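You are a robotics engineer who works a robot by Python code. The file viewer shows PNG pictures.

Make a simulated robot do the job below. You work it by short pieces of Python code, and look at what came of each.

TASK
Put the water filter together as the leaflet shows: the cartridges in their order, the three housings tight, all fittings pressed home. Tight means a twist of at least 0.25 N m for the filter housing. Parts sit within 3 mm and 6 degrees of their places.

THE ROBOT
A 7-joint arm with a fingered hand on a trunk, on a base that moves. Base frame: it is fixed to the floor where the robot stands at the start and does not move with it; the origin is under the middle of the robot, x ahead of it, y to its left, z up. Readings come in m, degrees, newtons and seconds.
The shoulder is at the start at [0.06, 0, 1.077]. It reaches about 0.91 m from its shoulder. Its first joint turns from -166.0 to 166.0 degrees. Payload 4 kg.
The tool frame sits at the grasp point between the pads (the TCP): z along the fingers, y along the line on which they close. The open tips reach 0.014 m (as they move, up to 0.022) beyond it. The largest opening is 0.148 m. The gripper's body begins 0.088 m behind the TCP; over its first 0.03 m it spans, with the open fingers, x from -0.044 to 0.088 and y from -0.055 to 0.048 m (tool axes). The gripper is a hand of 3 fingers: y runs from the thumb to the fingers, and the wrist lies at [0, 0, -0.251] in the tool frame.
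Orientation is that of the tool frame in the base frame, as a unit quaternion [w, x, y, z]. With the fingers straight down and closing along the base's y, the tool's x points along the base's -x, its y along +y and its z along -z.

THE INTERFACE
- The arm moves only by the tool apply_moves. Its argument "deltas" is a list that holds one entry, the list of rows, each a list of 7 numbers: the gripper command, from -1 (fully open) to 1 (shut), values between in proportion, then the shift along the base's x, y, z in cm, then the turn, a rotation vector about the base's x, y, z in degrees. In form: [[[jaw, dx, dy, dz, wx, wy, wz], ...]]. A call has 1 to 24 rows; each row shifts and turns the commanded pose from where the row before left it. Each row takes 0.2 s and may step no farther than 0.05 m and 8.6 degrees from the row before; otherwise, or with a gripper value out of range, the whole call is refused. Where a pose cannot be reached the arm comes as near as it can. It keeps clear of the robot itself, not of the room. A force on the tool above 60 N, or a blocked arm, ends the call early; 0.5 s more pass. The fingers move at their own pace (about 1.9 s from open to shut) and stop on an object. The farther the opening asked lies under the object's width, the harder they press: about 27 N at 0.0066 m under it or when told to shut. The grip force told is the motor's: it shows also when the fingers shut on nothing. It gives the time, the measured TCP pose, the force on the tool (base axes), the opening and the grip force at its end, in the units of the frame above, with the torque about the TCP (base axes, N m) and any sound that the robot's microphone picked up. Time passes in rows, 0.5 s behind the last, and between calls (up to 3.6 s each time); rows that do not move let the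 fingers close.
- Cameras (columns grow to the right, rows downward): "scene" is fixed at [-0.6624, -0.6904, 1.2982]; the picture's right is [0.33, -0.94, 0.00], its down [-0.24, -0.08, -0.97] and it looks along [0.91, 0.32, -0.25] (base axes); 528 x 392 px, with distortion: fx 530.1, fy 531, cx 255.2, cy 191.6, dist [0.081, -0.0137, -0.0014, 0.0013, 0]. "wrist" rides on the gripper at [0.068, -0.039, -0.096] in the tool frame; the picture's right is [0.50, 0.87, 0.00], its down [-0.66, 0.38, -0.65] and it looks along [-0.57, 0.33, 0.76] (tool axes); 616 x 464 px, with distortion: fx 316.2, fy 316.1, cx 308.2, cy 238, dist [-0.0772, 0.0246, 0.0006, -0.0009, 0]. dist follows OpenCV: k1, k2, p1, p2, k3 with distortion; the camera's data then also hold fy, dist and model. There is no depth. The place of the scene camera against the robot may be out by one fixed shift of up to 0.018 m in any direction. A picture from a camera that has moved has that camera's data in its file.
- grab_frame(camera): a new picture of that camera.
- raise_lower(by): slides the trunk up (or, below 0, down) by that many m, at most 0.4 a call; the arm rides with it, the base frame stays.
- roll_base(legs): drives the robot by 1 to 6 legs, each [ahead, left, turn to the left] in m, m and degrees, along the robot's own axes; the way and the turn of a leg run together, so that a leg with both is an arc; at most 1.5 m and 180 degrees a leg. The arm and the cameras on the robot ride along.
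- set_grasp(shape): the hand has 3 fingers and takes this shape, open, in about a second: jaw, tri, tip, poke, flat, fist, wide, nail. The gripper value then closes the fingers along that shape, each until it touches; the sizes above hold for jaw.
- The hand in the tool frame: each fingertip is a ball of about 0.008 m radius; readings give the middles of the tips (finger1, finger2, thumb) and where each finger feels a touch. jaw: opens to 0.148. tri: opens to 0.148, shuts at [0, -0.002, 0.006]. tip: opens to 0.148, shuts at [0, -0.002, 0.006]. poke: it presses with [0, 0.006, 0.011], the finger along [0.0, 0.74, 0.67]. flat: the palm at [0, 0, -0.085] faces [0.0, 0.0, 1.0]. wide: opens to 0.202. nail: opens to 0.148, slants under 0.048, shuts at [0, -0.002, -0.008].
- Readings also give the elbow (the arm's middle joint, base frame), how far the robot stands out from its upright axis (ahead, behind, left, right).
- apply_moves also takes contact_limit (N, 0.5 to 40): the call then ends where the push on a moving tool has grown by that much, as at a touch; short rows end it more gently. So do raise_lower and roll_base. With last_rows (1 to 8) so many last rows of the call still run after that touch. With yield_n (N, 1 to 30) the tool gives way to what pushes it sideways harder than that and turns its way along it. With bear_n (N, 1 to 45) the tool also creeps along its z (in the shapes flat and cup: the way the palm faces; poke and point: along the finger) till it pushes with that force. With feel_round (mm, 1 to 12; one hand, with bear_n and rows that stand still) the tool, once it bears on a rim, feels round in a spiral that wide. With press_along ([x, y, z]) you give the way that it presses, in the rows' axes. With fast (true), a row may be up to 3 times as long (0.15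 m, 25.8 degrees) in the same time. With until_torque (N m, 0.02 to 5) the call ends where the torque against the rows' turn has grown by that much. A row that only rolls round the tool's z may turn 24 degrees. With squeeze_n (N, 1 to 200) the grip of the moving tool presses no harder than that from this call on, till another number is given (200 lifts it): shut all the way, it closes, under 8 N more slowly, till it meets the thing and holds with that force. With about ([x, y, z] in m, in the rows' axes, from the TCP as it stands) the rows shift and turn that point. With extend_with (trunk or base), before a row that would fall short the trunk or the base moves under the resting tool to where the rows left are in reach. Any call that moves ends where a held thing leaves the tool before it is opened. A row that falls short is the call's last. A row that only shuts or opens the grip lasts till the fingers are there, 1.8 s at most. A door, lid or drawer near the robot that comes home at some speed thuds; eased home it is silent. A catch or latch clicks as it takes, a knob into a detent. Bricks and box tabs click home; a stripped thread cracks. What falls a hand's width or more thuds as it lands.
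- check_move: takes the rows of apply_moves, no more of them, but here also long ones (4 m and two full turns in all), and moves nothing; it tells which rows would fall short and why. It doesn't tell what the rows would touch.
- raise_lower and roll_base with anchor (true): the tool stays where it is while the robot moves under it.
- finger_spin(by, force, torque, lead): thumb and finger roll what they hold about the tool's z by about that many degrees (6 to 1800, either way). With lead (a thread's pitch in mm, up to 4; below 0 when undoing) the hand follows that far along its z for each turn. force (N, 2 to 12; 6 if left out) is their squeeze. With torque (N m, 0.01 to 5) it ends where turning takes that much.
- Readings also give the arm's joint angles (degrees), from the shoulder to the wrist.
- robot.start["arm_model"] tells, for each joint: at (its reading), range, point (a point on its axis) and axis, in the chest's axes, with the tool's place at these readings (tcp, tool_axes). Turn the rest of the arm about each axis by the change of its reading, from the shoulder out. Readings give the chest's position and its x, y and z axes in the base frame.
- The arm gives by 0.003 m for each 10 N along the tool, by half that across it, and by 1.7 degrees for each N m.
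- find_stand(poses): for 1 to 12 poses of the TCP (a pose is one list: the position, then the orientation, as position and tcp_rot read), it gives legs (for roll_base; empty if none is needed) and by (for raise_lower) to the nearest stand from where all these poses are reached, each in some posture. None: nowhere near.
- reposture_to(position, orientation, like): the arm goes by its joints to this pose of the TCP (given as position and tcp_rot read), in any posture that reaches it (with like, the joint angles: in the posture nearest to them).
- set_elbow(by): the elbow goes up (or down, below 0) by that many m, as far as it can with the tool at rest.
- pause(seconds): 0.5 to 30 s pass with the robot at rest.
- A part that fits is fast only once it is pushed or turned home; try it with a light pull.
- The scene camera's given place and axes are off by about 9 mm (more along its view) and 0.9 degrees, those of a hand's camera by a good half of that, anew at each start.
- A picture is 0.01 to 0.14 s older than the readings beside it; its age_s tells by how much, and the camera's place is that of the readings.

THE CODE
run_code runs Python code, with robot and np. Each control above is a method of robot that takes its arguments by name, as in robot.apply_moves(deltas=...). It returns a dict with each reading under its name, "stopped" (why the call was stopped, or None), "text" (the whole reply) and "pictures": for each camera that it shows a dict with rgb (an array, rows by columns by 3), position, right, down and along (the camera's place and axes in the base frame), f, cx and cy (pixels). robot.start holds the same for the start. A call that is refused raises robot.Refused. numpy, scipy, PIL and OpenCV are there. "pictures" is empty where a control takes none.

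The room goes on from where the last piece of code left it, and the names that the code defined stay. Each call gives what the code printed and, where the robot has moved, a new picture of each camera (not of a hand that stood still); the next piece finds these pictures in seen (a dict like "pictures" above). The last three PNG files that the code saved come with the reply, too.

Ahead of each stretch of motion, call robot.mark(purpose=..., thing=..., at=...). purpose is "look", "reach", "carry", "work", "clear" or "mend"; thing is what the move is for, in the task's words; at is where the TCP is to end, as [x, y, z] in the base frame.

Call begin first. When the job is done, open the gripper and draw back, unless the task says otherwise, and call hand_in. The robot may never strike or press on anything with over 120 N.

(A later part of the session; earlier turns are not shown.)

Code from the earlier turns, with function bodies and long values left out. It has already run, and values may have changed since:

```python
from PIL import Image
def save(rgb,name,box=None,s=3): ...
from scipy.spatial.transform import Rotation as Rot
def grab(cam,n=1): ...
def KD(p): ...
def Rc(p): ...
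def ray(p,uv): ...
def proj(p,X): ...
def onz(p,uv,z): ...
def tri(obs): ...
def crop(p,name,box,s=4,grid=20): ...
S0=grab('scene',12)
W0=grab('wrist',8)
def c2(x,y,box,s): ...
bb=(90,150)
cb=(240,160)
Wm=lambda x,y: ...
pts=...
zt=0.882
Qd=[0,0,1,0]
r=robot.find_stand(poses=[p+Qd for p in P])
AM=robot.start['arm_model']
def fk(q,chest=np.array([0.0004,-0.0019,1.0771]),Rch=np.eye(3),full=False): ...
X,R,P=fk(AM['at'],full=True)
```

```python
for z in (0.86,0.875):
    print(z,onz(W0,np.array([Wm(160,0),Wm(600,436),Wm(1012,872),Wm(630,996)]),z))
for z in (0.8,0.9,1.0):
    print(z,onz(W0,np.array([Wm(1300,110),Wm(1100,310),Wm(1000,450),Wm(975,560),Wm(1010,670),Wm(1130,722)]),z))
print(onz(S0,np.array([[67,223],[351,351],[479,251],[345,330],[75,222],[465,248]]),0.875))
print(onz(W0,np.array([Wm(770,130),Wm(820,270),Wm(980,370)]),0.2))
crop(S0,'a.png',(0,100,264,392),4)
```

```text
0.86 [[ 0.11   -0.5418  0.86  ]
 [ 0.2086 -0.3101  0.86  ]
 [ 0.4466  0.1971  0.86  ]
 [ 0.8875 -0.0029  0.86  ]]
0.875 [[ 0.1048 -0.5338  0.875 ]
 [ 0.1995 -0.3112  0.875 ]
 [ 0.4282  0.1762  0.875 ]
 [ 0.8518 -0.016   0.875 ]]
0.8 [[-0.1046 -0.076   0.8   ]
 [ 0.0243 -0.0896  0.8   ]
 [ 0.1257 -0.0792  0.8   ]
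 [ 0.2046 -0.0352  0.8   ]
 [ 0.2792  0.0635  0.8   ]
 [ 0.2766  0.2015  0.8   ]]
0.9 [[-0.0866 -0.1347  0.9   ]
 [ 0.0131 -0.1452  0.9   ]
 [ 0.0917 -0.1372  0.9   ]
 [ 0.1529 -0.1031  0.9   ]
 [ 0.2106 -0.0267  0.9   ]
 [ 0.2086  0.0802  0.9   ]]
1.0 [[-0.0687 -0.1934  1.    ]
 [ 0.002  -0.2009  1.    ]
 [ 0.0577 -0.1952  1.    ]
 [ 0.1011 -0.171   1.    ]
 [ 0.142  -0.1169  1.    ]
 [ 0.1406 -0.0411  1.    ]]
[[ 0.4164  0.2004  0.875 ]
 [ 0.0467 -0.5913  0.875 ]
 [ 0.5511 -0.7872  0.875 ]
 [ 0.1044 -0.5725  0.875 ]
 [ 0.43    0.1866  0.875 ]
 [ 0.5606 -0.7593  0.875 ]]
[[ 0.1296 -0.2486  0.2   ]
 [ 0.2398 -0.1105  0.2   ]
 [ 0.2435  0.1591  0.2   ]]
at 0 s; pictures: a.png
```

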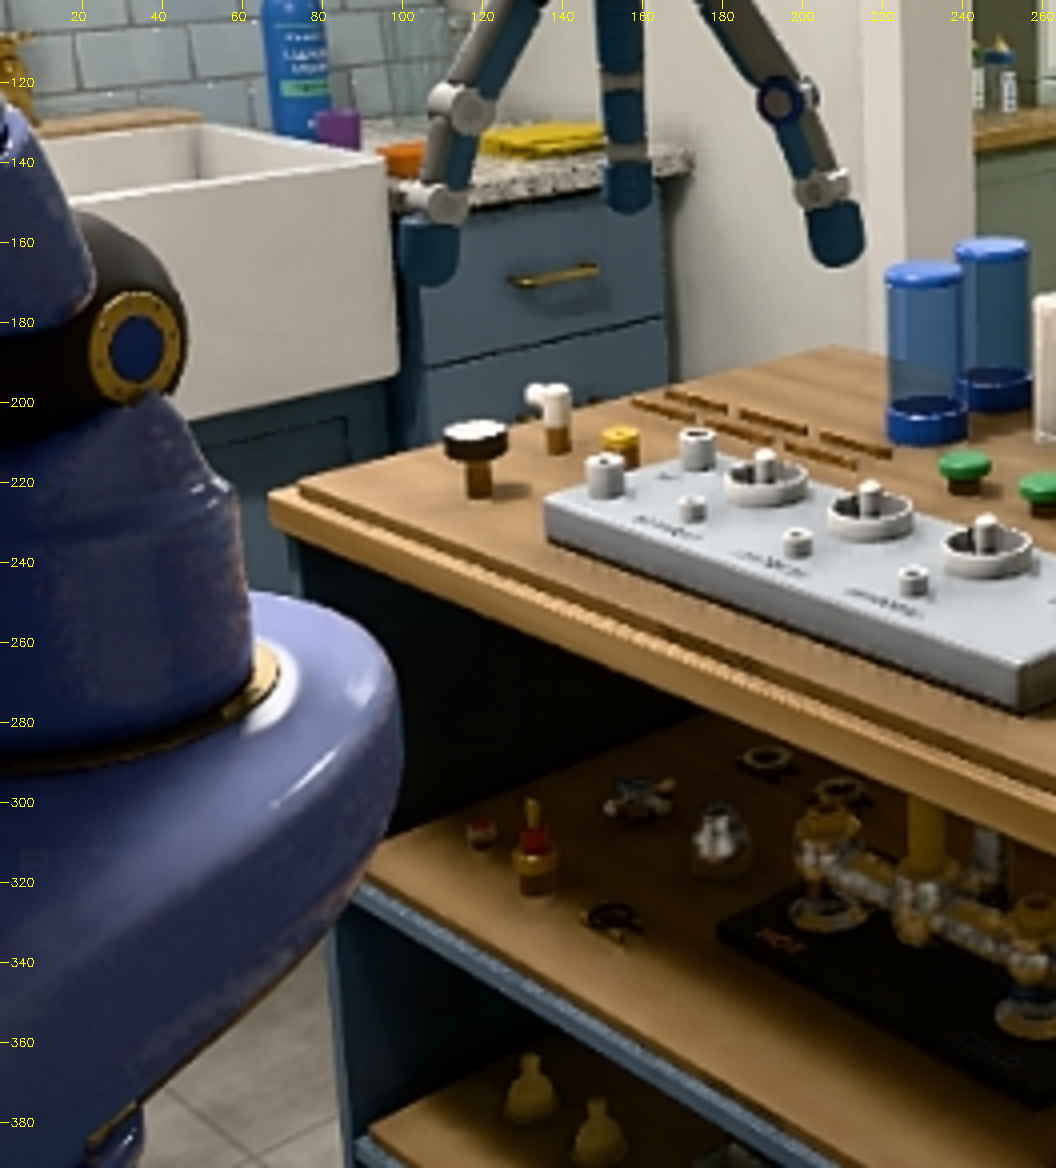

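```python
from scipy.spatial.transform import Slerp
ST={'r':robot.start,'jaw':-1.0}
PICS={'S0':S0,'W0':W0}; W0['tcp']=np.array(robot.start['position']); 
def q2R(q): return Rot.from_quat([q[1],q[2],q[3],q[0]]).as_matrix()
def R2q(R): x,y,z,w=Rot.from_matrix(R).as_quat(); return [w,x,y,z]
W0['Rt']=q2R(robot.start['tcp_rot'])
def pos(): return np.array(ST['r']['position'])
def rot(): return q2R(ST['r']['tcp_rot'])
RD=np.diag([-1.,1,-1])
def Rz(a): return Rot.from_euler('z',a,degrees=True).as_matrix()
def Raz(az):  # tool down, camera looks toward azimuth az
    return Rz(az-30)@RD
def azof(R): 
    v=R@np.array([-0.866,0.5,0]); return np.degrees(np.arctan2(v[1],v[0]))
def J(op): return float(np.clip(1-2*op/0.148,-1,1))
def show(r,full=False):
    ST['r']=r
    if full: print(r['text']); return r
    R=q2R(r['tcp_rot'])
    print('t',r['time'],'pos',r['position'],'az %.1f tilt %.1f'%(azof(R),np.degrees(np.arccos(np.clip(-R[2,2],-1,1)))),'F',r['wrist_force'],'T',r['ft_torque'],'op',r['opening'],'gf',r['grasp_force'],'stopped',r['stopped'])
    skip=('time','position','tcp_rot','wrist_force','ft_torque','opening','grasp_force','shape','elbow','trunk travel','robot x','stands out','chest','at ')
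    for l in r['text'].split('\n'):
        if not l.startswith(skip): print('   ',l)
    return r
def plan(wps,R1=None,jaw=None,v=0.04,w=8.0,rad=0.04,jawspan=(0,1),rotspan=(0,1),p0=None,R0=None,nmin=1,ease=True):
    p0=pos() if p0 is None else np.array(p0,float); R0=rot() if R0 is None else R0
    P=[p0]+[np.array(x,float) for x in wps]
    pts=[P[0]]
    for i in range(1,len(P)-1):
        a,b,c=P[i-1],P[i],P[i+1]; la,lc=np.linalg.norm(a-b),np.linalg.norm(c-b)
        r_=min(rad,la*(0.5 if i>1 else .7),lc*(0.5 if i<len(P)-2 else .7))
        A=b+(a-b)/la*r_;C=b+(c-b)/lc*r_
        for t in np.linspace(0,1,12): pts.append((1-t)**2*A+2*t*(1-t)*b+t*t*C)
    pts.append(P[-1]); pts=np.array(pts)
    s=np.r_[0,np.cumsum(np.linalg.norm(np.diff(pts,axis=0),axis=1))]; L=s[-1]
    rv=np.zeros(3) if R1 is None else (np.radians(np.array(R1,float)) if np.shape(R1)==(3,) else Rot.from_matrix(R1@R0.T).as_rotvec())
    ang=np.degrees(np.linalg.norm(rv))
    for n in range(nmin,200):
        wt=np.ones(n)
        if ease and n>=3: wt[0]=wt[-1]=.5
        if ease and n>=6: wt[0]=wt[-1]=.35; wt[1]=wt[-2]=.75
        f=np.r_[0,np.cumsum(wt)]/wt.sum()
        fr=np.clip((f-rotspan[0])/(rotspan[1]-rotspan[0]),0,1)
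        if np.diff(f).max()*L<=v+1e-9 and np.diff(fr).max()*ang<=w+1e-9: break
    X=np.array([np.interp(f*L,s,pts[:,k]) for k in range(3)]).T if L>0 else np.tile(p0,(n+1,1))
    j0=ST['jaw']; j1=j0 if jaw is None else jaw
    fj=np.clip((f-jawspan[0])/(jawspan[1]-jawspan[0]),0,1)
    return [[float(j0+(j1-j0)*fj[i+1]),*((X[i+1]-X[i])*100).tolist(),*(np.degrees(rv)*(fr[i+1]-fr[i])).tolist()] for i in range(n)]
def run(rows,**kw):
    for i in range(0,len(rows),24):
        r=robot.apply_moves(deltas=[rows[i:i+24]],**kw); ST['jaw']=rows[i:i+24][-1][0]; show(r)
        if r['stopped']: break
    return r
def chk(rows):
    t=robot.check_move(deltas=[rows])['text'].split('\n')[0]; return t
def snap(name,cam='wrist',n=3):
    p=grab(cam,n); p['tcp']=pos(); p['Rt']=rot(); p['r']={k:v for k,v in ST['r'].items() if k!='pictures'}; PICS[name]=p; return p
rows=plan([[0.21,-0.365,1.11]],Raz(22)); print(len(rows),chk(rows))
robot.mark(purpose='reach',thing='first O-ring',at=[0.40,-0.465,0.90])
r=run(rows)
W1=snap('W1'); S1=snap('S1','scene',1)
crop(W1,'a.png',(0,0,616,464),2.5,50)
```

```text
7 every row is in reach
t 1.9 pos [0.2095, -0.3668, 1.11] az 21.9 tilt 0.3 F [0.7, 0.2, -0.1] T [-0.02, 0.05, 0.0] op 0.1479 gf 0.1 stopped None
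    fingertips: [[0.0717, 0.0409, 0.0056], [-0.0709, 0.0405, 0.0058], [-0.0003, -0.0818, 0.0061]]
    joint angles: [-49.4, -19.1, -102.3, 97.9, -19.0, 78.8, -131.7]
    joints allow a turn about the tool's z of: [310.0, -80.0]
at 2 s; pictures: scene, wrist, a.png
```

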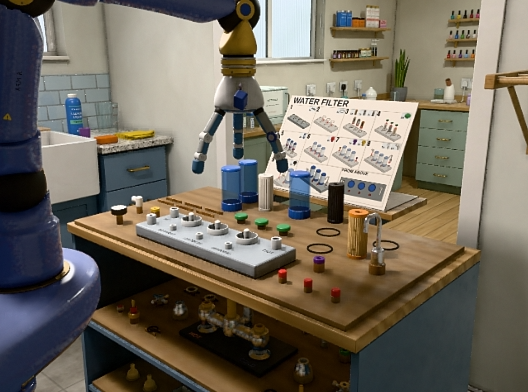

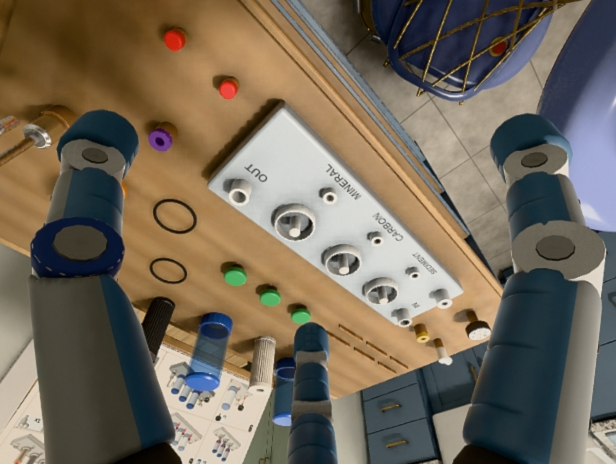

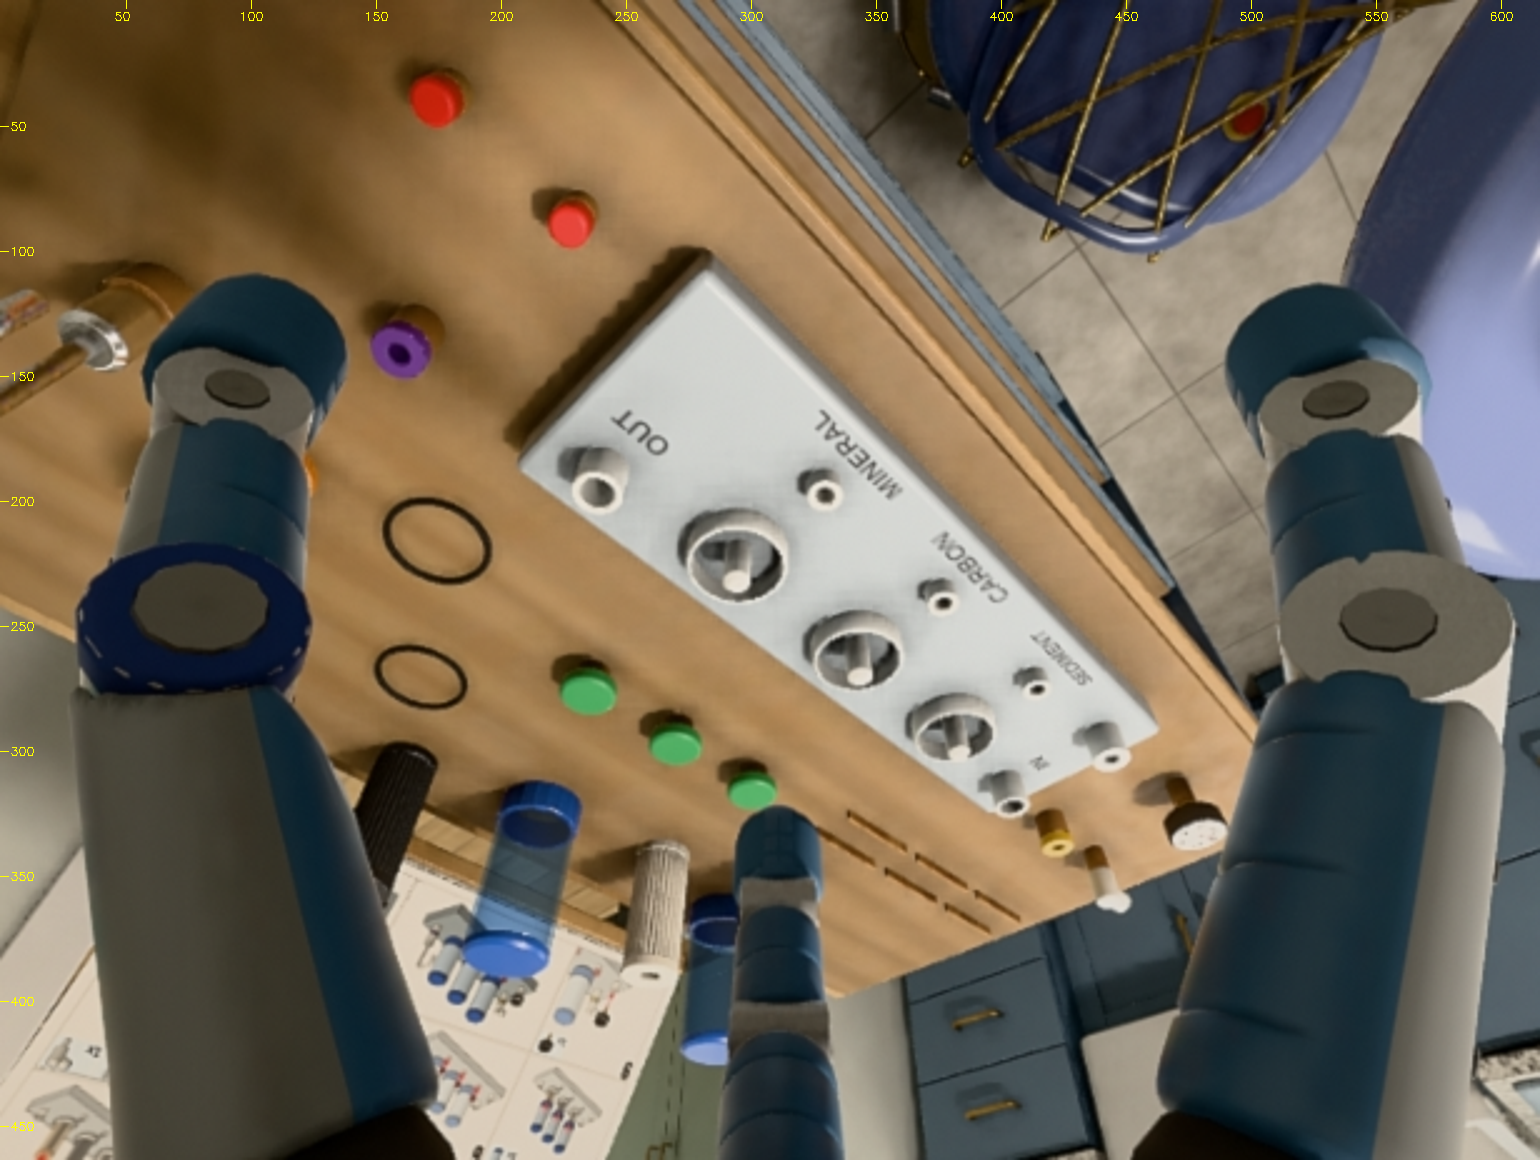

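```python
crop(W1,'a.png',(200,150,400,330),7,10)
crop(W1,'b.png',(340,240,500,380),8,10)
im=crop(W1,'c.png',(0,320,300,464),5,0); Image.fromarray(im[::-1,::-1]).save('c.png')
W1m=Wm
pts={'OUT':(Wm(356,597),Wm(596,491)),'spigM':(Wm(470,670),Wm(737,580)),'spigC':(Wm(577,748),Wm(860,675)),'g3':(Wm(372,732),Wm(588,693)),'g2':(Wm(449,779),Wm(675,747)),'g1':(Wm(517,821),Wm(751,792)),'gauge':(Wm(885,888),Wm(1196,834)),'corner':(Wm(448,441),Wm(706,276)),'white':(Wm(420,966),Wm(650,974)),'IN':(Wm(722,855),Wm(1012,806)),'r1':(Wm(340,410),Wm(570,227))}
for k,(a,b) in pts.items(): print(k,*tri([(W0,a),(W1,b)]))
print(W1['position'],(W1['position']-W1['tcp'])@W1['Rt'],W1['Rt'].T@Rc(W1)); print(ST['r']['text'])
```

```text
OUT [ 0.3481 -0.3961  0.9066] [array([0.7, 0.8]), array([-0.9, -0.9])]
spigM [ 0.3675 -0.3211  0.9132] [array([0.6, 1.2]), array([-0.9, -1.4])]
spigC [ 0.4022 -0.2384  0.9161] [array([0.4, 1.1]), array([-0.6, -1.3])]
g3 [ 0.5174 -0.3655  0.8744] [array([0.5, 1. ]), array([-0.7, -1.1])]
g2 [ 0.5477 -0.2996  0.8738] [array([0.4, 1.3]), array([-0.6, -1.4])]
g1 [ 0.574  -0.2352  0.8755] [array([0.2, 1.1]), array([-0.4, -1.3])]
gauge [0.472  0.0633 0.9029] [array([0.2, 1.6]), array([-0.6, -1.8])]
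corner [ 0.2534 -0.3802  0.862 ] [array([1.5, 1.7]), array([-1.9, -2.1])]
white [ 0.7076 -0.2613  0.9545] [array([-0.1,  1.1]), array([-0.1, -1.3])]
IN [ 0.4802 -0.0895  0.9111] [array([0.2, 1.3]), array([-0.5, -1.5])]
r1 [ 0.2508 -0.4356  0.877 ] [array([0.3, 0.2]), array([-0.4, -0.3])]
[ 0.1386 -0.3955  1.2073] [ 0.0665 -0.0383 -0.0971] [[ 0.501  -0.6552 -0.5654]
 [ 0.8654  0.3785  0.3283]
 [-0.0011 -0.6538  0.7566]]
time: 1.9
position: [0.2095, -0.3668, 1.11]
tcp_rot: [-0.002, 0.071, 0.997, 0.001]
wrist_force: [0.7, 0.2, -0.1]
ft_torque: [-0.02, 0.05, 0.0]
opening: 0.1479
grasp_force: 0.1
shape: jaw
fingertips: [[0.0717, 0.0409, 0.0056], [-0.0709, 0.0405, 0.0058], [-0.0003, -0.0818, 0.0061]]
joint angles: [-49.4, -19.1, -102.3, 97.9, -19.0, 78.8, -131.7]
elbow: [0.0104, -0.1113, 1.3934]
joints allow a turn about the tool's z of: [310.0, -80.0]
trunk travel left (down, up): [-0.512, 0.078]
robot x, y, heading: [0.0018, -0.0003, -0.0]
stands out: [0.298, 0.285, 0.343, 0.457]
chest position: [0.0004, -0.0018, 1.0771]
chest axes: [[1.0, 0.0, 0.0001], [0.0, 1.0, -0.0001], [-0.0001, 0.0001, 1.0]]
at 2 s; pictures: a.png, b.png, c.png
```

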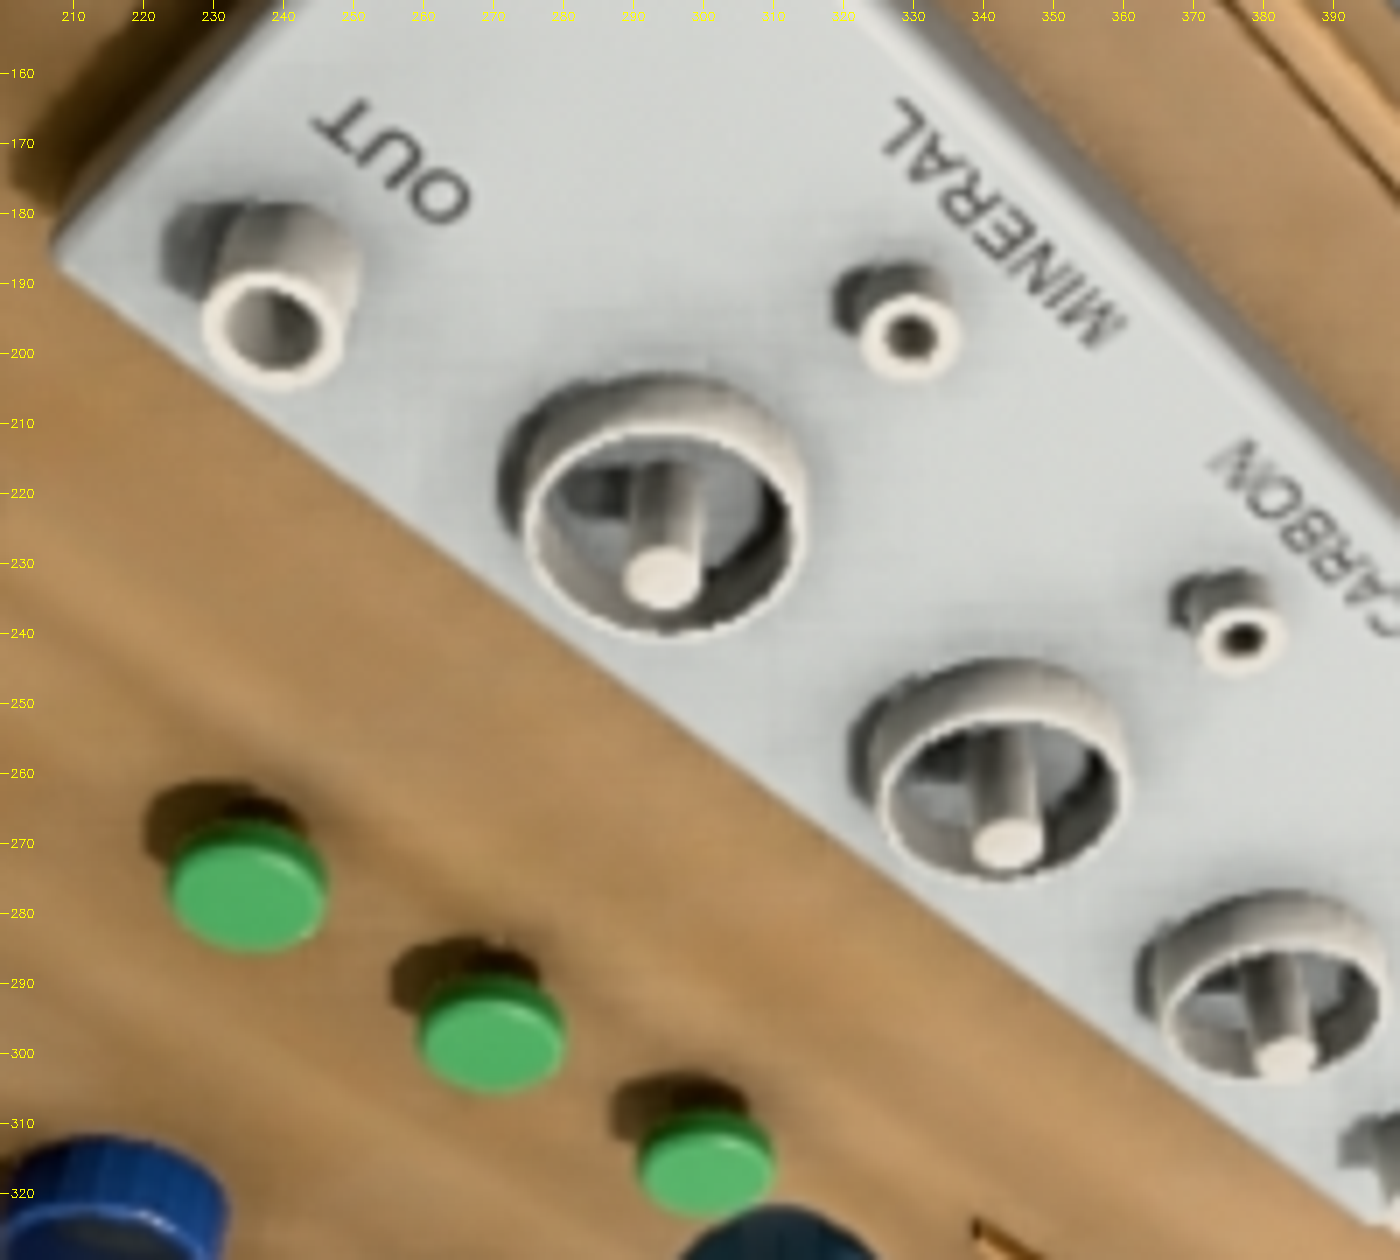

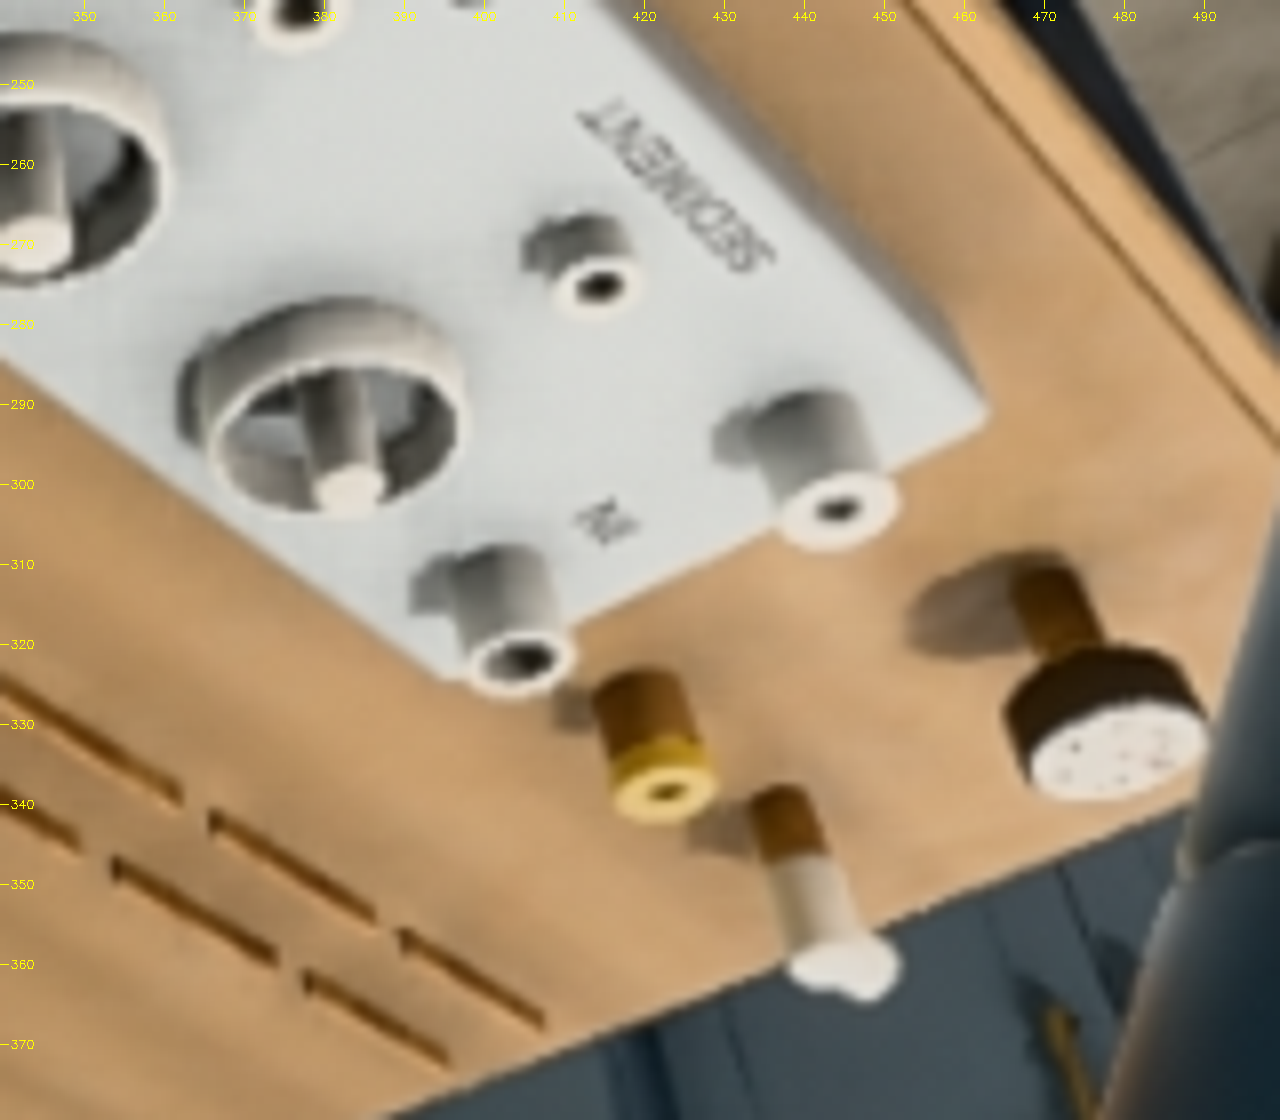

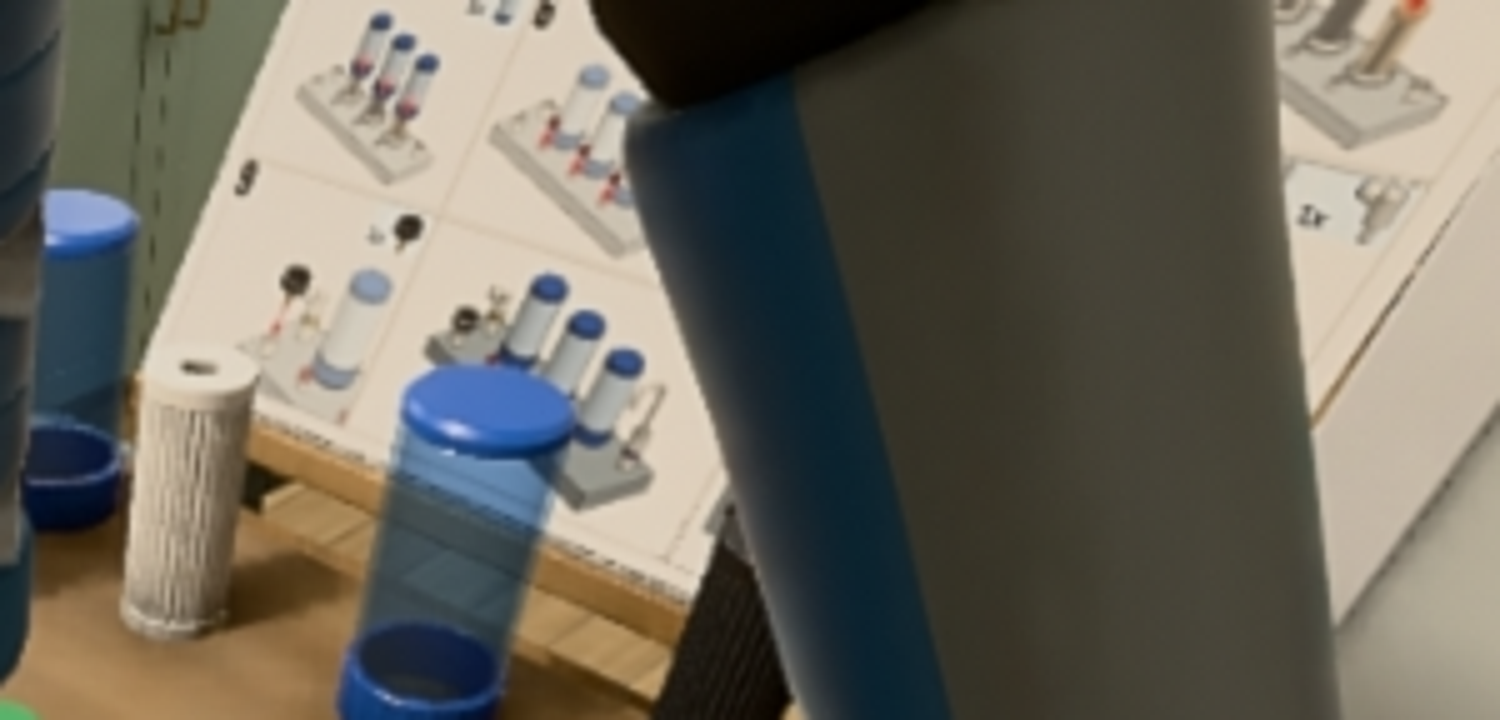

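```python
for i in range(3):
    r=robot.grab_frame(camera='wrist'); p=r['pictures']['wrist']; print(r.keys() if i==0 else '',r['text']); print(p['position'],p['along'],p['right'],p['age_s'])
print(ST['r']['pictures']['wrist']['position'],ST['r']['pictures']['wrist']['along'], W1['position'], W1['along'])
print(W0['position'],W0['along'],robot.start['pictures']['wrist']['position'])
print(fk(ST['r']['joint angles']))
import os; print(os.listdir('.'))
```

```text
dict_keys(['stopped', 'text', 'taken', 'pictures']) taken
[ 0.1386 -0.3955  1.2073] [ 0.6033  0.2465 -0.7584] [-0.3733  0.9277  0.0047] 0.028
 taken
[ 0.1386 -0.3955  1.2073] [ 0.6033  0.2465 -0.7584] [-0.3733  0.9277  0.0047] 0.028
 taken
[ 0.1386 -0.3955  1.2073] [ 0.6033  0.2465 -0.7584] [-0.3733  0.9277  0.0047] 0.028
Traceback (most recent call last):
  File "code9", line 4, in <module>
    print(ST['r']['pictures']['wrist']['position'],ST['r']['pictures']['wrist']['along'], W1['position'], W1['along'])
          ~~~~~~~~~~~~~~~~~~~^^^^^^^^^
KeyError: 'wrist'
at 2 s; pictures: none, as the robot has not moved
```

```python
from scipy.optimize import least_squares
a1=lambda x,y:c2(x,y,(200,150),7); b1=lambda x,y:c2(x,y,(340,240),8); a0=lambda x,y:c2(x,y,(110,160),5); b0=lambda x,y:c2(x,y,(0,0),4)
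sb=lambda x,y:c2(x,y,bb,8); sc=lambda x,y:c2(x,y,cb,8)
OBS={
'W0':{'OUT':a0(163,397),'spM':a0(390,545),'spC':a0(606,700),'spS':a0(782,826),'vM':a0(528,434),'vC':a0(735,602),'vS':a0(909,739),'IN':a0(894,913),'g3':a0(195,669),'g2':a0(348,765),'g1':a0(485,848),'gauge':a0(1221,983),'h1':a0(507,1217),'h2':a0(409,1272),'white':a0(287,1138),'r3':b0(166,340),'colM':a0(400,515),'colC':a0(611,668),'colS':a0(785,797)},
'W1':{'OUT':a1(273,330),'spM':a1(662,578),'spC':a1(1008,843),'spS':b1(349,489),'vM':a1(910,337),'vC':a1(1242,639),'vS':b1(599,286),'IN':b1(521,660),'GP':b1(838,510),'g3':a1(249,897),'g2':a1(492,1046),'g1':a1(705,1176),'gauge':b1(1118,750),'yellow':b1(666,793),'white':Wm(650,974),'h3':Wm(506,957),'r1':Wm(570,227),'r2':Wm(435,102),'purple':Wm(400,353),'ringA':Wm(437,540),'ringB':Wm(420,677),'colM':a1(664,531),'colC':a1(1002,795),'colS':b1(336,440)},
'S0':{'OUT':sc(290,628),'spM':sb(1252,635),'spC':sb(1020,567),'spS':sb(811,504),'vM':sb(1106,747),'vC':sb(873,668),'IN':sb(675,466),'GP':sb(490,521),'g3':sc(348,528),'g2':sc(172,483),'g1':sb(1210,519),'gauge':sb(231,458),'yellow':sb(521,467),'h1':sb(1128,140),'h2':sb(1264,92),'h3':sc(480,105),'white':sc(207,122),'r1':sc(341,883),'r2':sc(544,956),'r3':sc(765,1034),'purple':sc(632,784),'ringA':sc(640,708),'ringB':sc(707,577),'ringC':sc(1167,683),'black':sc(768,192),'orange':sc(946,414)}}
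SAMEZ=[['spM','spC','spS'],['vM','vC','vS'],['OUT','IN','GP'],['g1','g2','g3'],['r1','r2','r3'],['ringA','ringB','ringC'],['h1','h2','h3'],['white','black','orange'],['colM','colC','colS']]
SAMEXY=[['spM','colM'],['spC','colC'],['spS','colS']]
MID=[('spM','spC','spS'),('vM','vC','vS')]
KNOWN=[]  # (name, index, value, sigma)
def adj(p,dm,dv=np.zeros(6)):
    R=Rc(p); q=dict(p)
    o=np.array(p['position'])+R@dm[:3]+dv[:3]
    R=Rot.from_rotvec(dv[3:]).as_matrix()@R@Rot.from_rotvec(dm[3:]).as_matrix()
    q.update(position=o,right=R[:,0],down=R[:,1],along=R[:,2]); return q
def fproj(p,X):
    Xc=(np.asarray(X,float)-p['position'])@np.array([p['right'],p['down'],p['along']]).T
    x=Xc[...,0]/Xc[...,2];y=Xc[...,1]/Xc[...,2];k1,k2,p1,p2,k3=p['dist'];r2=x*x+y*y;d=1+k1*r2+k2*r2*r2
    return np.stack([p['f']*(x*d+2*p1*x*y+p2*(r2+2*x*x))+p['cx'],p['fy']*(y*d+p1*(r2+2*y*y)+2*p2*x*y)+p['cy']],-1)
PT={}; CAL={'w':np.zeros(6),'s':np.zeros(6),'v':{}}
FIXOBS=[] # (view, X, uv, sigma)
def BA(verbose=True):
    names=sorted({n for o in OBS.values() for n in o}); views=[v for v in OBS if v[0]=='W']
    for n in names:
        if n not in PT:
            ob=[(PICS[v],OBS[v][n]) for v in OBS if n in OBS[v]]
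            PT[n]=tri(ob)[0] if len(ob)>1 else onz(ob[0][0],ob[0][1],0.9)
    x0=np.r_[CAL['w'],CAL['s'],np.concatenate([CAL['v'].get(v,np.zeros(6)) for v in views]),np.concatenate([PT[n] for n in names])]
    ix={n:i for i,n in enumerate(names)}; nv=len(views)
    def res(x,det=False):
        w,s,V,P=x[:6],x[6:12],x[12:12+6*nv].reshape(-1,6),x[12+6*nv:].reshape(-1,3); out=[];D={}
        cs={v:(adj(PICS[v],w,V[views.index(v)]) if v[0]=='W' else adj(PICS[v],s)) for v in OBS}
        for v,o in OBS.items():
            if not o: continue
            e=fproj(cs[v],P[[ix[n] for n in o]])-np.array(list(o.values())); out.append(e.ravel()/0.3); D[v]=dict(zip(o,e))
        for v,X,uv,sg in FIXOBS: out.append((fproj(cs[v],X)-uv)/sg)
        out+= [w/np.r_[[.003]*3,[.006]*3],s/np.r_[[.01]*3,[.011]*3],(V/np.r_[[.0006]*3,[.002]*3]).ravel()]
        for g in SAMEZ:
            g=[ix[n] for n in g if n in ix]
            if len(g)>1: out.append((P[g[1:],2]-P[g[0],2])/.0002)
        for g in SAMEXY:
            if all(n in ix for n in g): out.append((P[ix[g[0]],:2]-P[ix[g[1]],:2])/.0002)
        for a,b,c in MID: out.append((P[ix[a]]+P[ix[c]]-2*P[ix[b]])/.0002)
        for n,i,val,sg in KNOWN: out.append([(P[ix[n],i]-val)/sg])
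        out.append((P[:,2]-0.9)/1.0)
        return D if det else np.concatenate(out)
    sol=least_squares(res,x0,loss='soft_l1',f_scale=2.,x_scale=.001); x=sol.x
    CAL['w'],CAL['s']=x[:6],x[6:12]
    for i,v in enumerate(views): CAL['v'][v]=x[12+6*i:18+6*i]
    C=np.linalg.inv(sol.jac.T@sol.jac); sd=np.sqrt(np.diag(C))
    for n in names: PT[n]=x[12+6*nv:].reshape(-1,3)[ix[n]]
    if verbose:
        print('w',x[:3]*1000,np.degrees(x[3:6]),'sd',sd[:3]*1000,np.degrees(sd[3:6]));print('s',x[6:9]*1000,np.degrees(x[9:12]))
        for v in views: print(v,np.round(CAL['v'][v][:3]*1000,1),np.round(np.degrees(CAL['v'][v][3:]),2))
        for v,d in res(x,True).items(): print(v,'rms %.2f'%np.sqrt(np.mean(np.square(list(d.values())))),{n:np.round(e,1).tolist() for n,e in d.items() if np.abs(e).max()>.7})
        for n in names: print(n,PT[n],np.round(sd[12+6*nv:].reshape(-1,3)[ix[n]]*1000,1))
def cam(v):
    p=PICS[v] if isinstance(v,str) else v
    if p['f']>400: return adj(p,CAL['s'])
    return adj(p,CAL['w'],CAL['v'].get(v,np.zeros(6)) if isinstance(v,str) else np.zeros(6))
BA()
```

```text
w [-0.3955 -0.1137 -0.0836] [-0.2569 -0.0905 -0.5782] sd [2.8759 2.8998 2.907 ] [0.2279 0.2152 0.2673]
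s [-1.4956 -0.4732  1.7322] [-0.5182  0.6761  0.4962]
W0 [0.1 0.  0.4] [ 0.01 -0.06 -0.  ]
W1 [-0.1 -0.  -0.4] [-0.03  0.02  0.03]
W0 rms 0.19 {}
W1 rms 0.12 {}
S0 rms 0.15 {}
GP [ 0.4136 -0.062   0.9161] [4.9 4.7 3.9]
IN [ 0.4776 -0.0906  0.9162] [5.3 4.6 3.9]
OUT [ 0.3455 -0.3949  0.9162] [4.  3.4 3.9]
black [ 0.659  -0.4622  0.9632] [9.7 4.5 4.8]
colC [ 0.4011 -0.2393  0.9092] [4.4 3.9 3.9]
colM [ 0.365  -0.3219  0.9093] [4.1 3.6 3.9]
colS [ 0.4374 -0.1568  0.9094] [4.8 4.2 3.9]
g1 [ 0.5693 -0.2348  0.8858] [5.9 4.3 4.5]
g2 [ 0.541  -0.2991  0.8858] [5.6 4.1 4.5]
g3 [ 0.5125 -0.3638  0.8858] [5.3 3.9 4.5]
gauge [0.4667 0.0606 0.9091] [5.7 5.4 4.2]
h1 [ 0.6822 -0.1649  0.9824] [8.3 5.  4.6]
h2 [ 0.7725 -0.1825  0.9824] [9.3 5.2 4.6]
h3 [ 0.6701 -0.3642  0.9824] [8.  4.4 4.6]
orange [ 0.4339 -0.5501  0.9632] [8.2 3.7 4.8]
purple [ 0.3248 -0.4906  0.8927] [3.9 3.4 4. ]
r1 [ 0.2495 -0.4355  0.8889] [3.6 3.2 3.9]
r2 [ 0.2249 -0.4907  0.8889] [3.5 3.2 3.9]
r3 [ 0.2009 -0.5461  0.8889] [3.5 3.2 3.9]
ringA [ 0.4435 -0.4685  0.8669] [4.6 3.7 4.4]
ringB [ 0.5595 -0.4656  0.8669] [5.6 4.  4.4]
ringC [ 0.5084 -0.6054  0.8669] [5.9 4.1 4.4]
spC [ 0.4011 -0.2392  0.9219] [4.4 3.8 3.9]
spM [ 0.365  -0.3218  0.9219] [4.1 3.6 3.9]
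spS [ 0.4373 -0.1568  0.9219] [4.8 4.2 3.9]
vC [ 0.3507 -0.2158  0.9064] [4.2 3.8 3.8]
vM [ 0.3146 -0.2987  0.9064] [3.9 3.5 3.8]
vS [ 0.3868 -0.1329  0.9064] [4.6 4.2 3.8]
white [ 0.7014 -0.2603  0.9632] [8.5 4.7 4.8]
yellow [ 0.5407 -0.0005  0.8903] [6.2 5.4 4.5]
at 2 s; pictures: none, as the robot has not moved
```

```python
U=np.array([0.402,0.916,0]);U/=np.linalg.norm(U);V=np.array([U[1],-U[0],0]);Z=np.array([0,0,1.])
def uvz(X): X=np.array(X); return np.array([X@U,X@V,X@Z]).T
crop(W1,'a.png',(230,0,520,300),4,20); crop(W0,'b.png',(40,0,420,360),3.5,20)
# leaflet corners
cs,c0,c1=cam('S0'),cam('W0'),cam('W1')
X,e=tri([(cs,sc(1055,224)),(c0,c2(162,389,(0,290),7))]);print(X,uvz(X),e)
X,e=tri([(cs,sc(1163,412)),(c0,c2(116,131,(0,290),7))]);print(X,uvz(X),e)
X,e=tri([(cs,c2(294,657,(262,90),9)),(c1,np.array([300-407/5-.5,464-229/5-.5]))]);print(X,uvz(X),e)
X,e=tri([(cs,c2(243,447,(262,90),9)),(c1,np.array([300-381/5-.5,464-21/5-.5]))]);print(X,uvz(X),e)
```

```text
[ 0.7294 -0.5457  0.9425] [-0.2065  0.8872  0.9425] [array([ 0.2, -0.4]), array([ 0.5, -0.4])]
[ 0.6953 -0.5864  0.8915] [-0.2575  0.8724  0.8915] [array([ 0.2, -0.4]), array([ 0.6, -0.5])]
[ 0.853  -0.3035  0.97  ] [0.0649 0.9031 0.97  ] [array([ 0.2, -0.2]), array([ 0.3, -0.3])]
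[ 0.9108 -0.2695  1.0294] [0.1192 0.9423 1.0294] [array([ 0.1, -0.2]), array([ 0.2, -0.3])]
at 2 s; pictures: a.png, b.png
```

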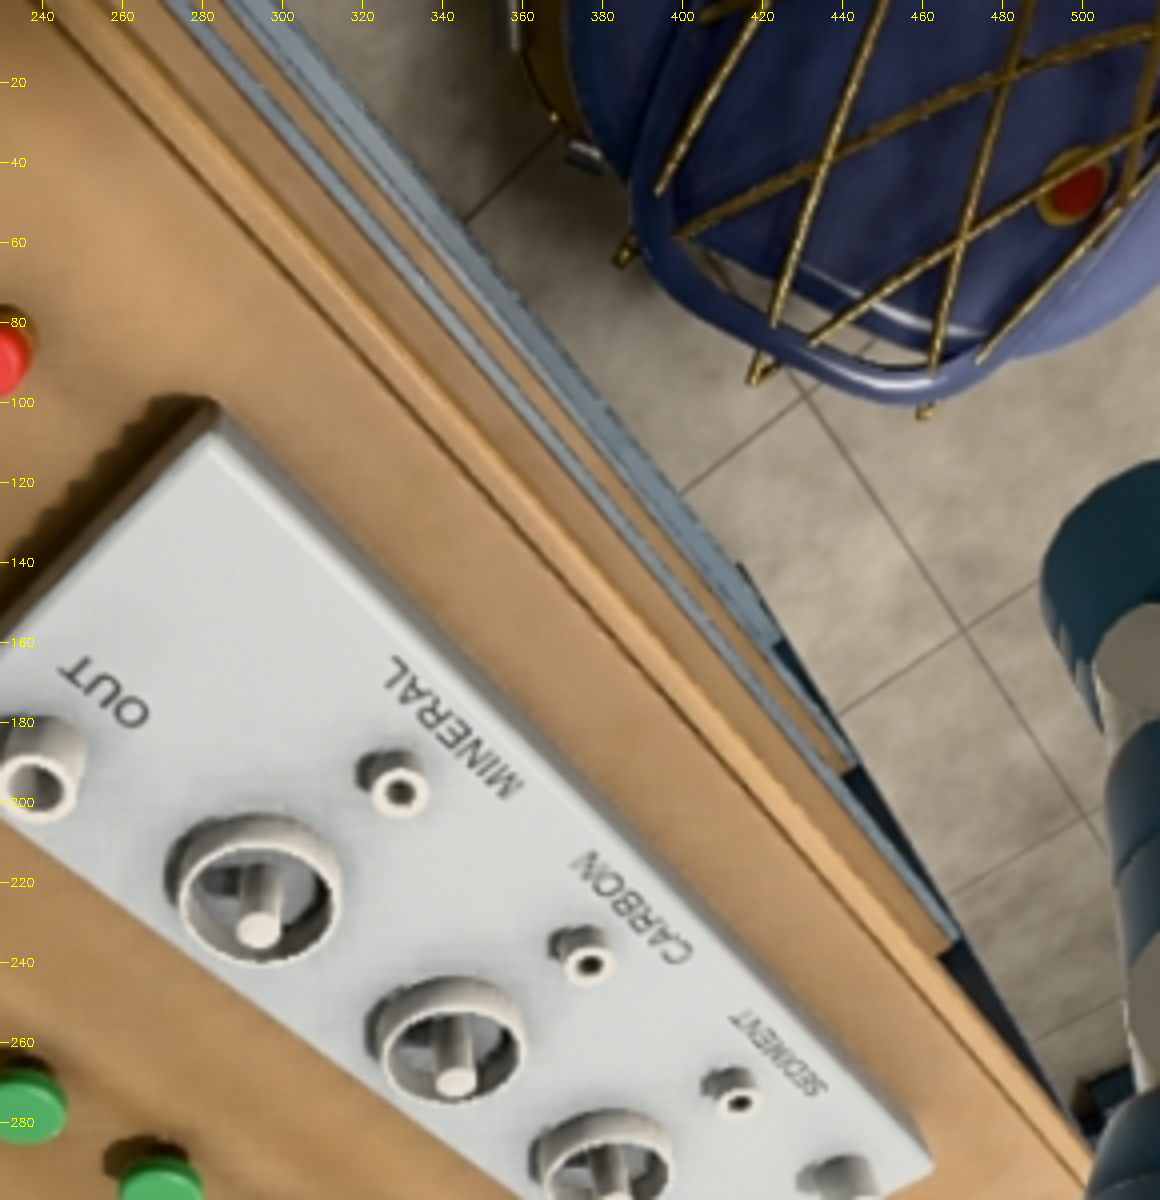

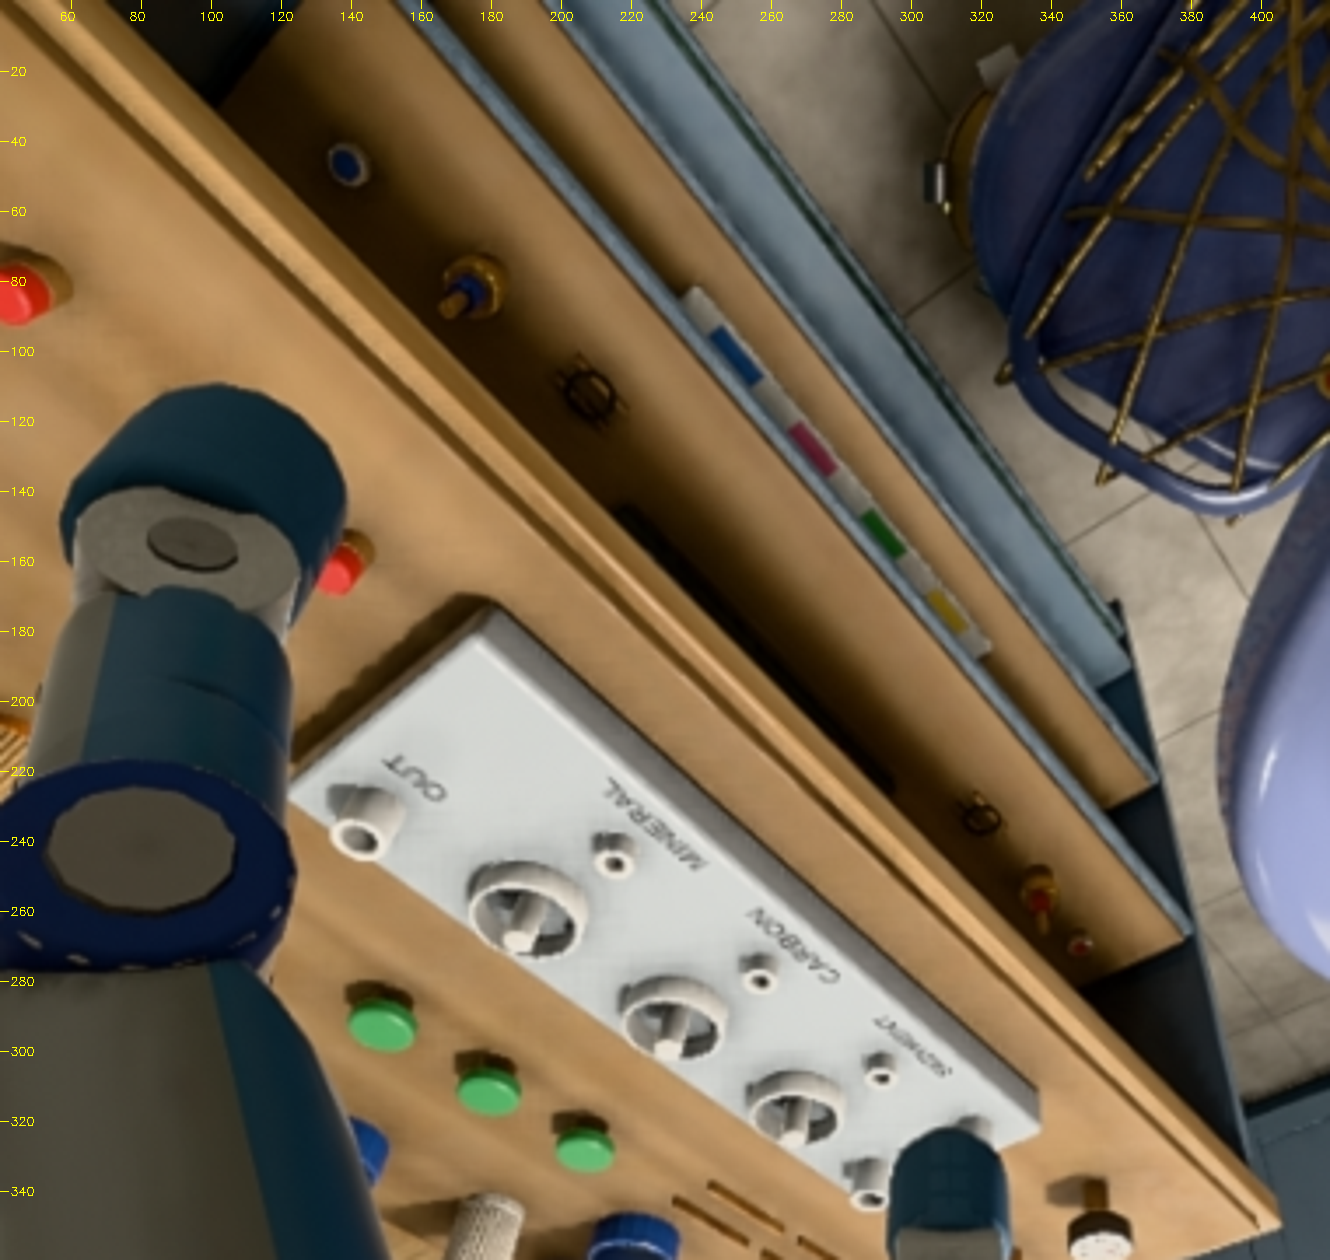

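```python
A=lambda x,y:c2(x,y,(230,0),4); B=lambda x,y:c2(x,y,(40,0),3.5)
for nm,a,b in [('shelf1',A(955,941),B(1186,936)),('shelf2',A(856,768),B(1156,779)),('floor',A(741,564),B(1116,600)),('basket1',A(622,265),B(1000,382)),('basket2',A(753,382),B(1101,484)),('basket3',A(924,416),B(1232,523)),('wheel',A(583,155),B(935,183))]:
    X,e=tri([(c1,a),(c0,b)]);print(nm,X,uvz(X),e)
print('floor edge',uvz(onz(c1,np.array([A(741,564),A(466,222),A(268,0)]),0)))
for z in (.84,.85,.86): print(z,uvz(onz(c1,np.array([A(123,0),A(1090,1125)]),z)),uvz(onz(c0,np.array([B(103,0),B(1278,1200)]),z)))
print('mat edge',uvz(onz(c0,np.array([B(40,0),B(1258,1222)]),.865)))
def camat(X,R):
    p=dict(W0); M=W0['Rt'].T@Rc(W0); o=np.array([0.068,-0.039,-0.096]); Rw=R@M
    p.update(position=np.array(X)+R@o,right=Rw[:,0],down=Rw[:,1],along=Rw[:,2]); return adj(p,CAL['w'])
def tilt(R,az,deg): # lean the fingers toward azimuth az
    ax=np.array([np.sin(np.radians(az)),-np.cos(np.radians(az)),0]); return Rot.from_rotvec(ax*np.radians(deg)).as_matrix()@R
W=lambda u,v,z:u*U+v*V+z*Z
LF=np.array([W(-.2575,.872,.89),W(.15,.86,.89),W(.15,1.0,1.13),W(-.2575,1.01,1.13)])
for X,R in [([0.42,-0.455,1.05],Raz(0)),([0.42,-0.455,1.05],tilt(Raz(0),0,20)),([0.42,-0.455,1.05],tilt(Raz(0),0,35)),([0.43,-0.455,1.06],tilt(Raz(5),5,30))]:
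    c=camat(X,R); print(np.round(fproj(c,LF)).tolist(),np.round(fproj(c,PT['ringA'])),np.linalg.norm(LF.mean(0)-c['position']))
```

```text
shelf1 [0.4658 0.1896 0.5863] [0.3608 0.3503 0.5863] [array([0. , 0.1]), array([-0. , -0.1])]
shelf2 [0.4712 0.2021 0.3585] [0.3744 0.3503 0.3585] [array([-0.3, -0.6]), array([0.2, 0.6])]
floor [0.455  0.1853 0.0247] [0.3526 0.3422 0.0247] [array([0.1, 0.1]), array([-0.1, -0.1])]
basket1 [ 0.2409 -0.1285  0.253 ] [-0.0208  0.2722  0.253 ] [array([-0.1, -0.1]), array([0. , 0.1])]
basket2 [0.2717 0.0015 0.2542] [0.1106 0.2482 0.2542] [array([0.3, 0.4]), array([-0.2, -0.4])]
basket3 [0.2408 0.1363 0.2479] [0.2216 0.1657 0.2479] [array([0.1, 0.2]), array([-0.1, -0.2])]
wheel [ 0.1491 -0.2418  0.3798] [-0.1615  0.2337  0.3798] [array([ -2.9, -22.6]), array([ 1.7, 19.8])]
floor edge [[ 0.3655  0.3433  0.    ]
 [-0.0642  0.346   0.    ]
 [-0.2932  0.3553  0.    ]]
0.84 [[-0.3268  0.3318  0.84  ]
 [ 0.2342  0.3271  0.84  ]] [[-0.4553  0.3311  0.84  ]
 [ 0.3747  0.3295  0.84  ]]
0.85 [[-0.3263  0.3305  0.85  ]
 [ 0.2194  0.326   0.85  ]] [[-0.4519  0.3257  0.85  ]
 [ 0.3575  0.3242  0.85  ]]
0.86 [[-0.3257  0.3293  0.86  ]
 [ 0.2047  0.3249  0.86  ]] [[-0.4485  0.3203  0.86  ]
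 [ 0.3404  0.3188  0.86  ]]
mat edge [[-0.4577  0.3322  0.865 ]
 [ 0.3498  0.3386  0.865 ]]
[[211.0, 310.0], [452.0, 365.0], [437.0, 564.0], [135.0, 557.0]] [294. 118.] 0.512835353935245
[[215.0, 230.0], [442.0, 274.0], [409.0, 419.0], [176.0, 419.0]] [292.  37.] 0.532642718163271
[[213.0, 170.0], [442.0, 209.0], [400.0, 340.0], [190.0, 344.0]] [290. -39.] 0.5402962912580034
[[194.0, 175.0], [419.0, 227.0], [378.0, 359.0], [158.0, 361.0]] [289. -38.] 0.5304955166552464
at 2 s; pictures: none, as the robot has not moved
```

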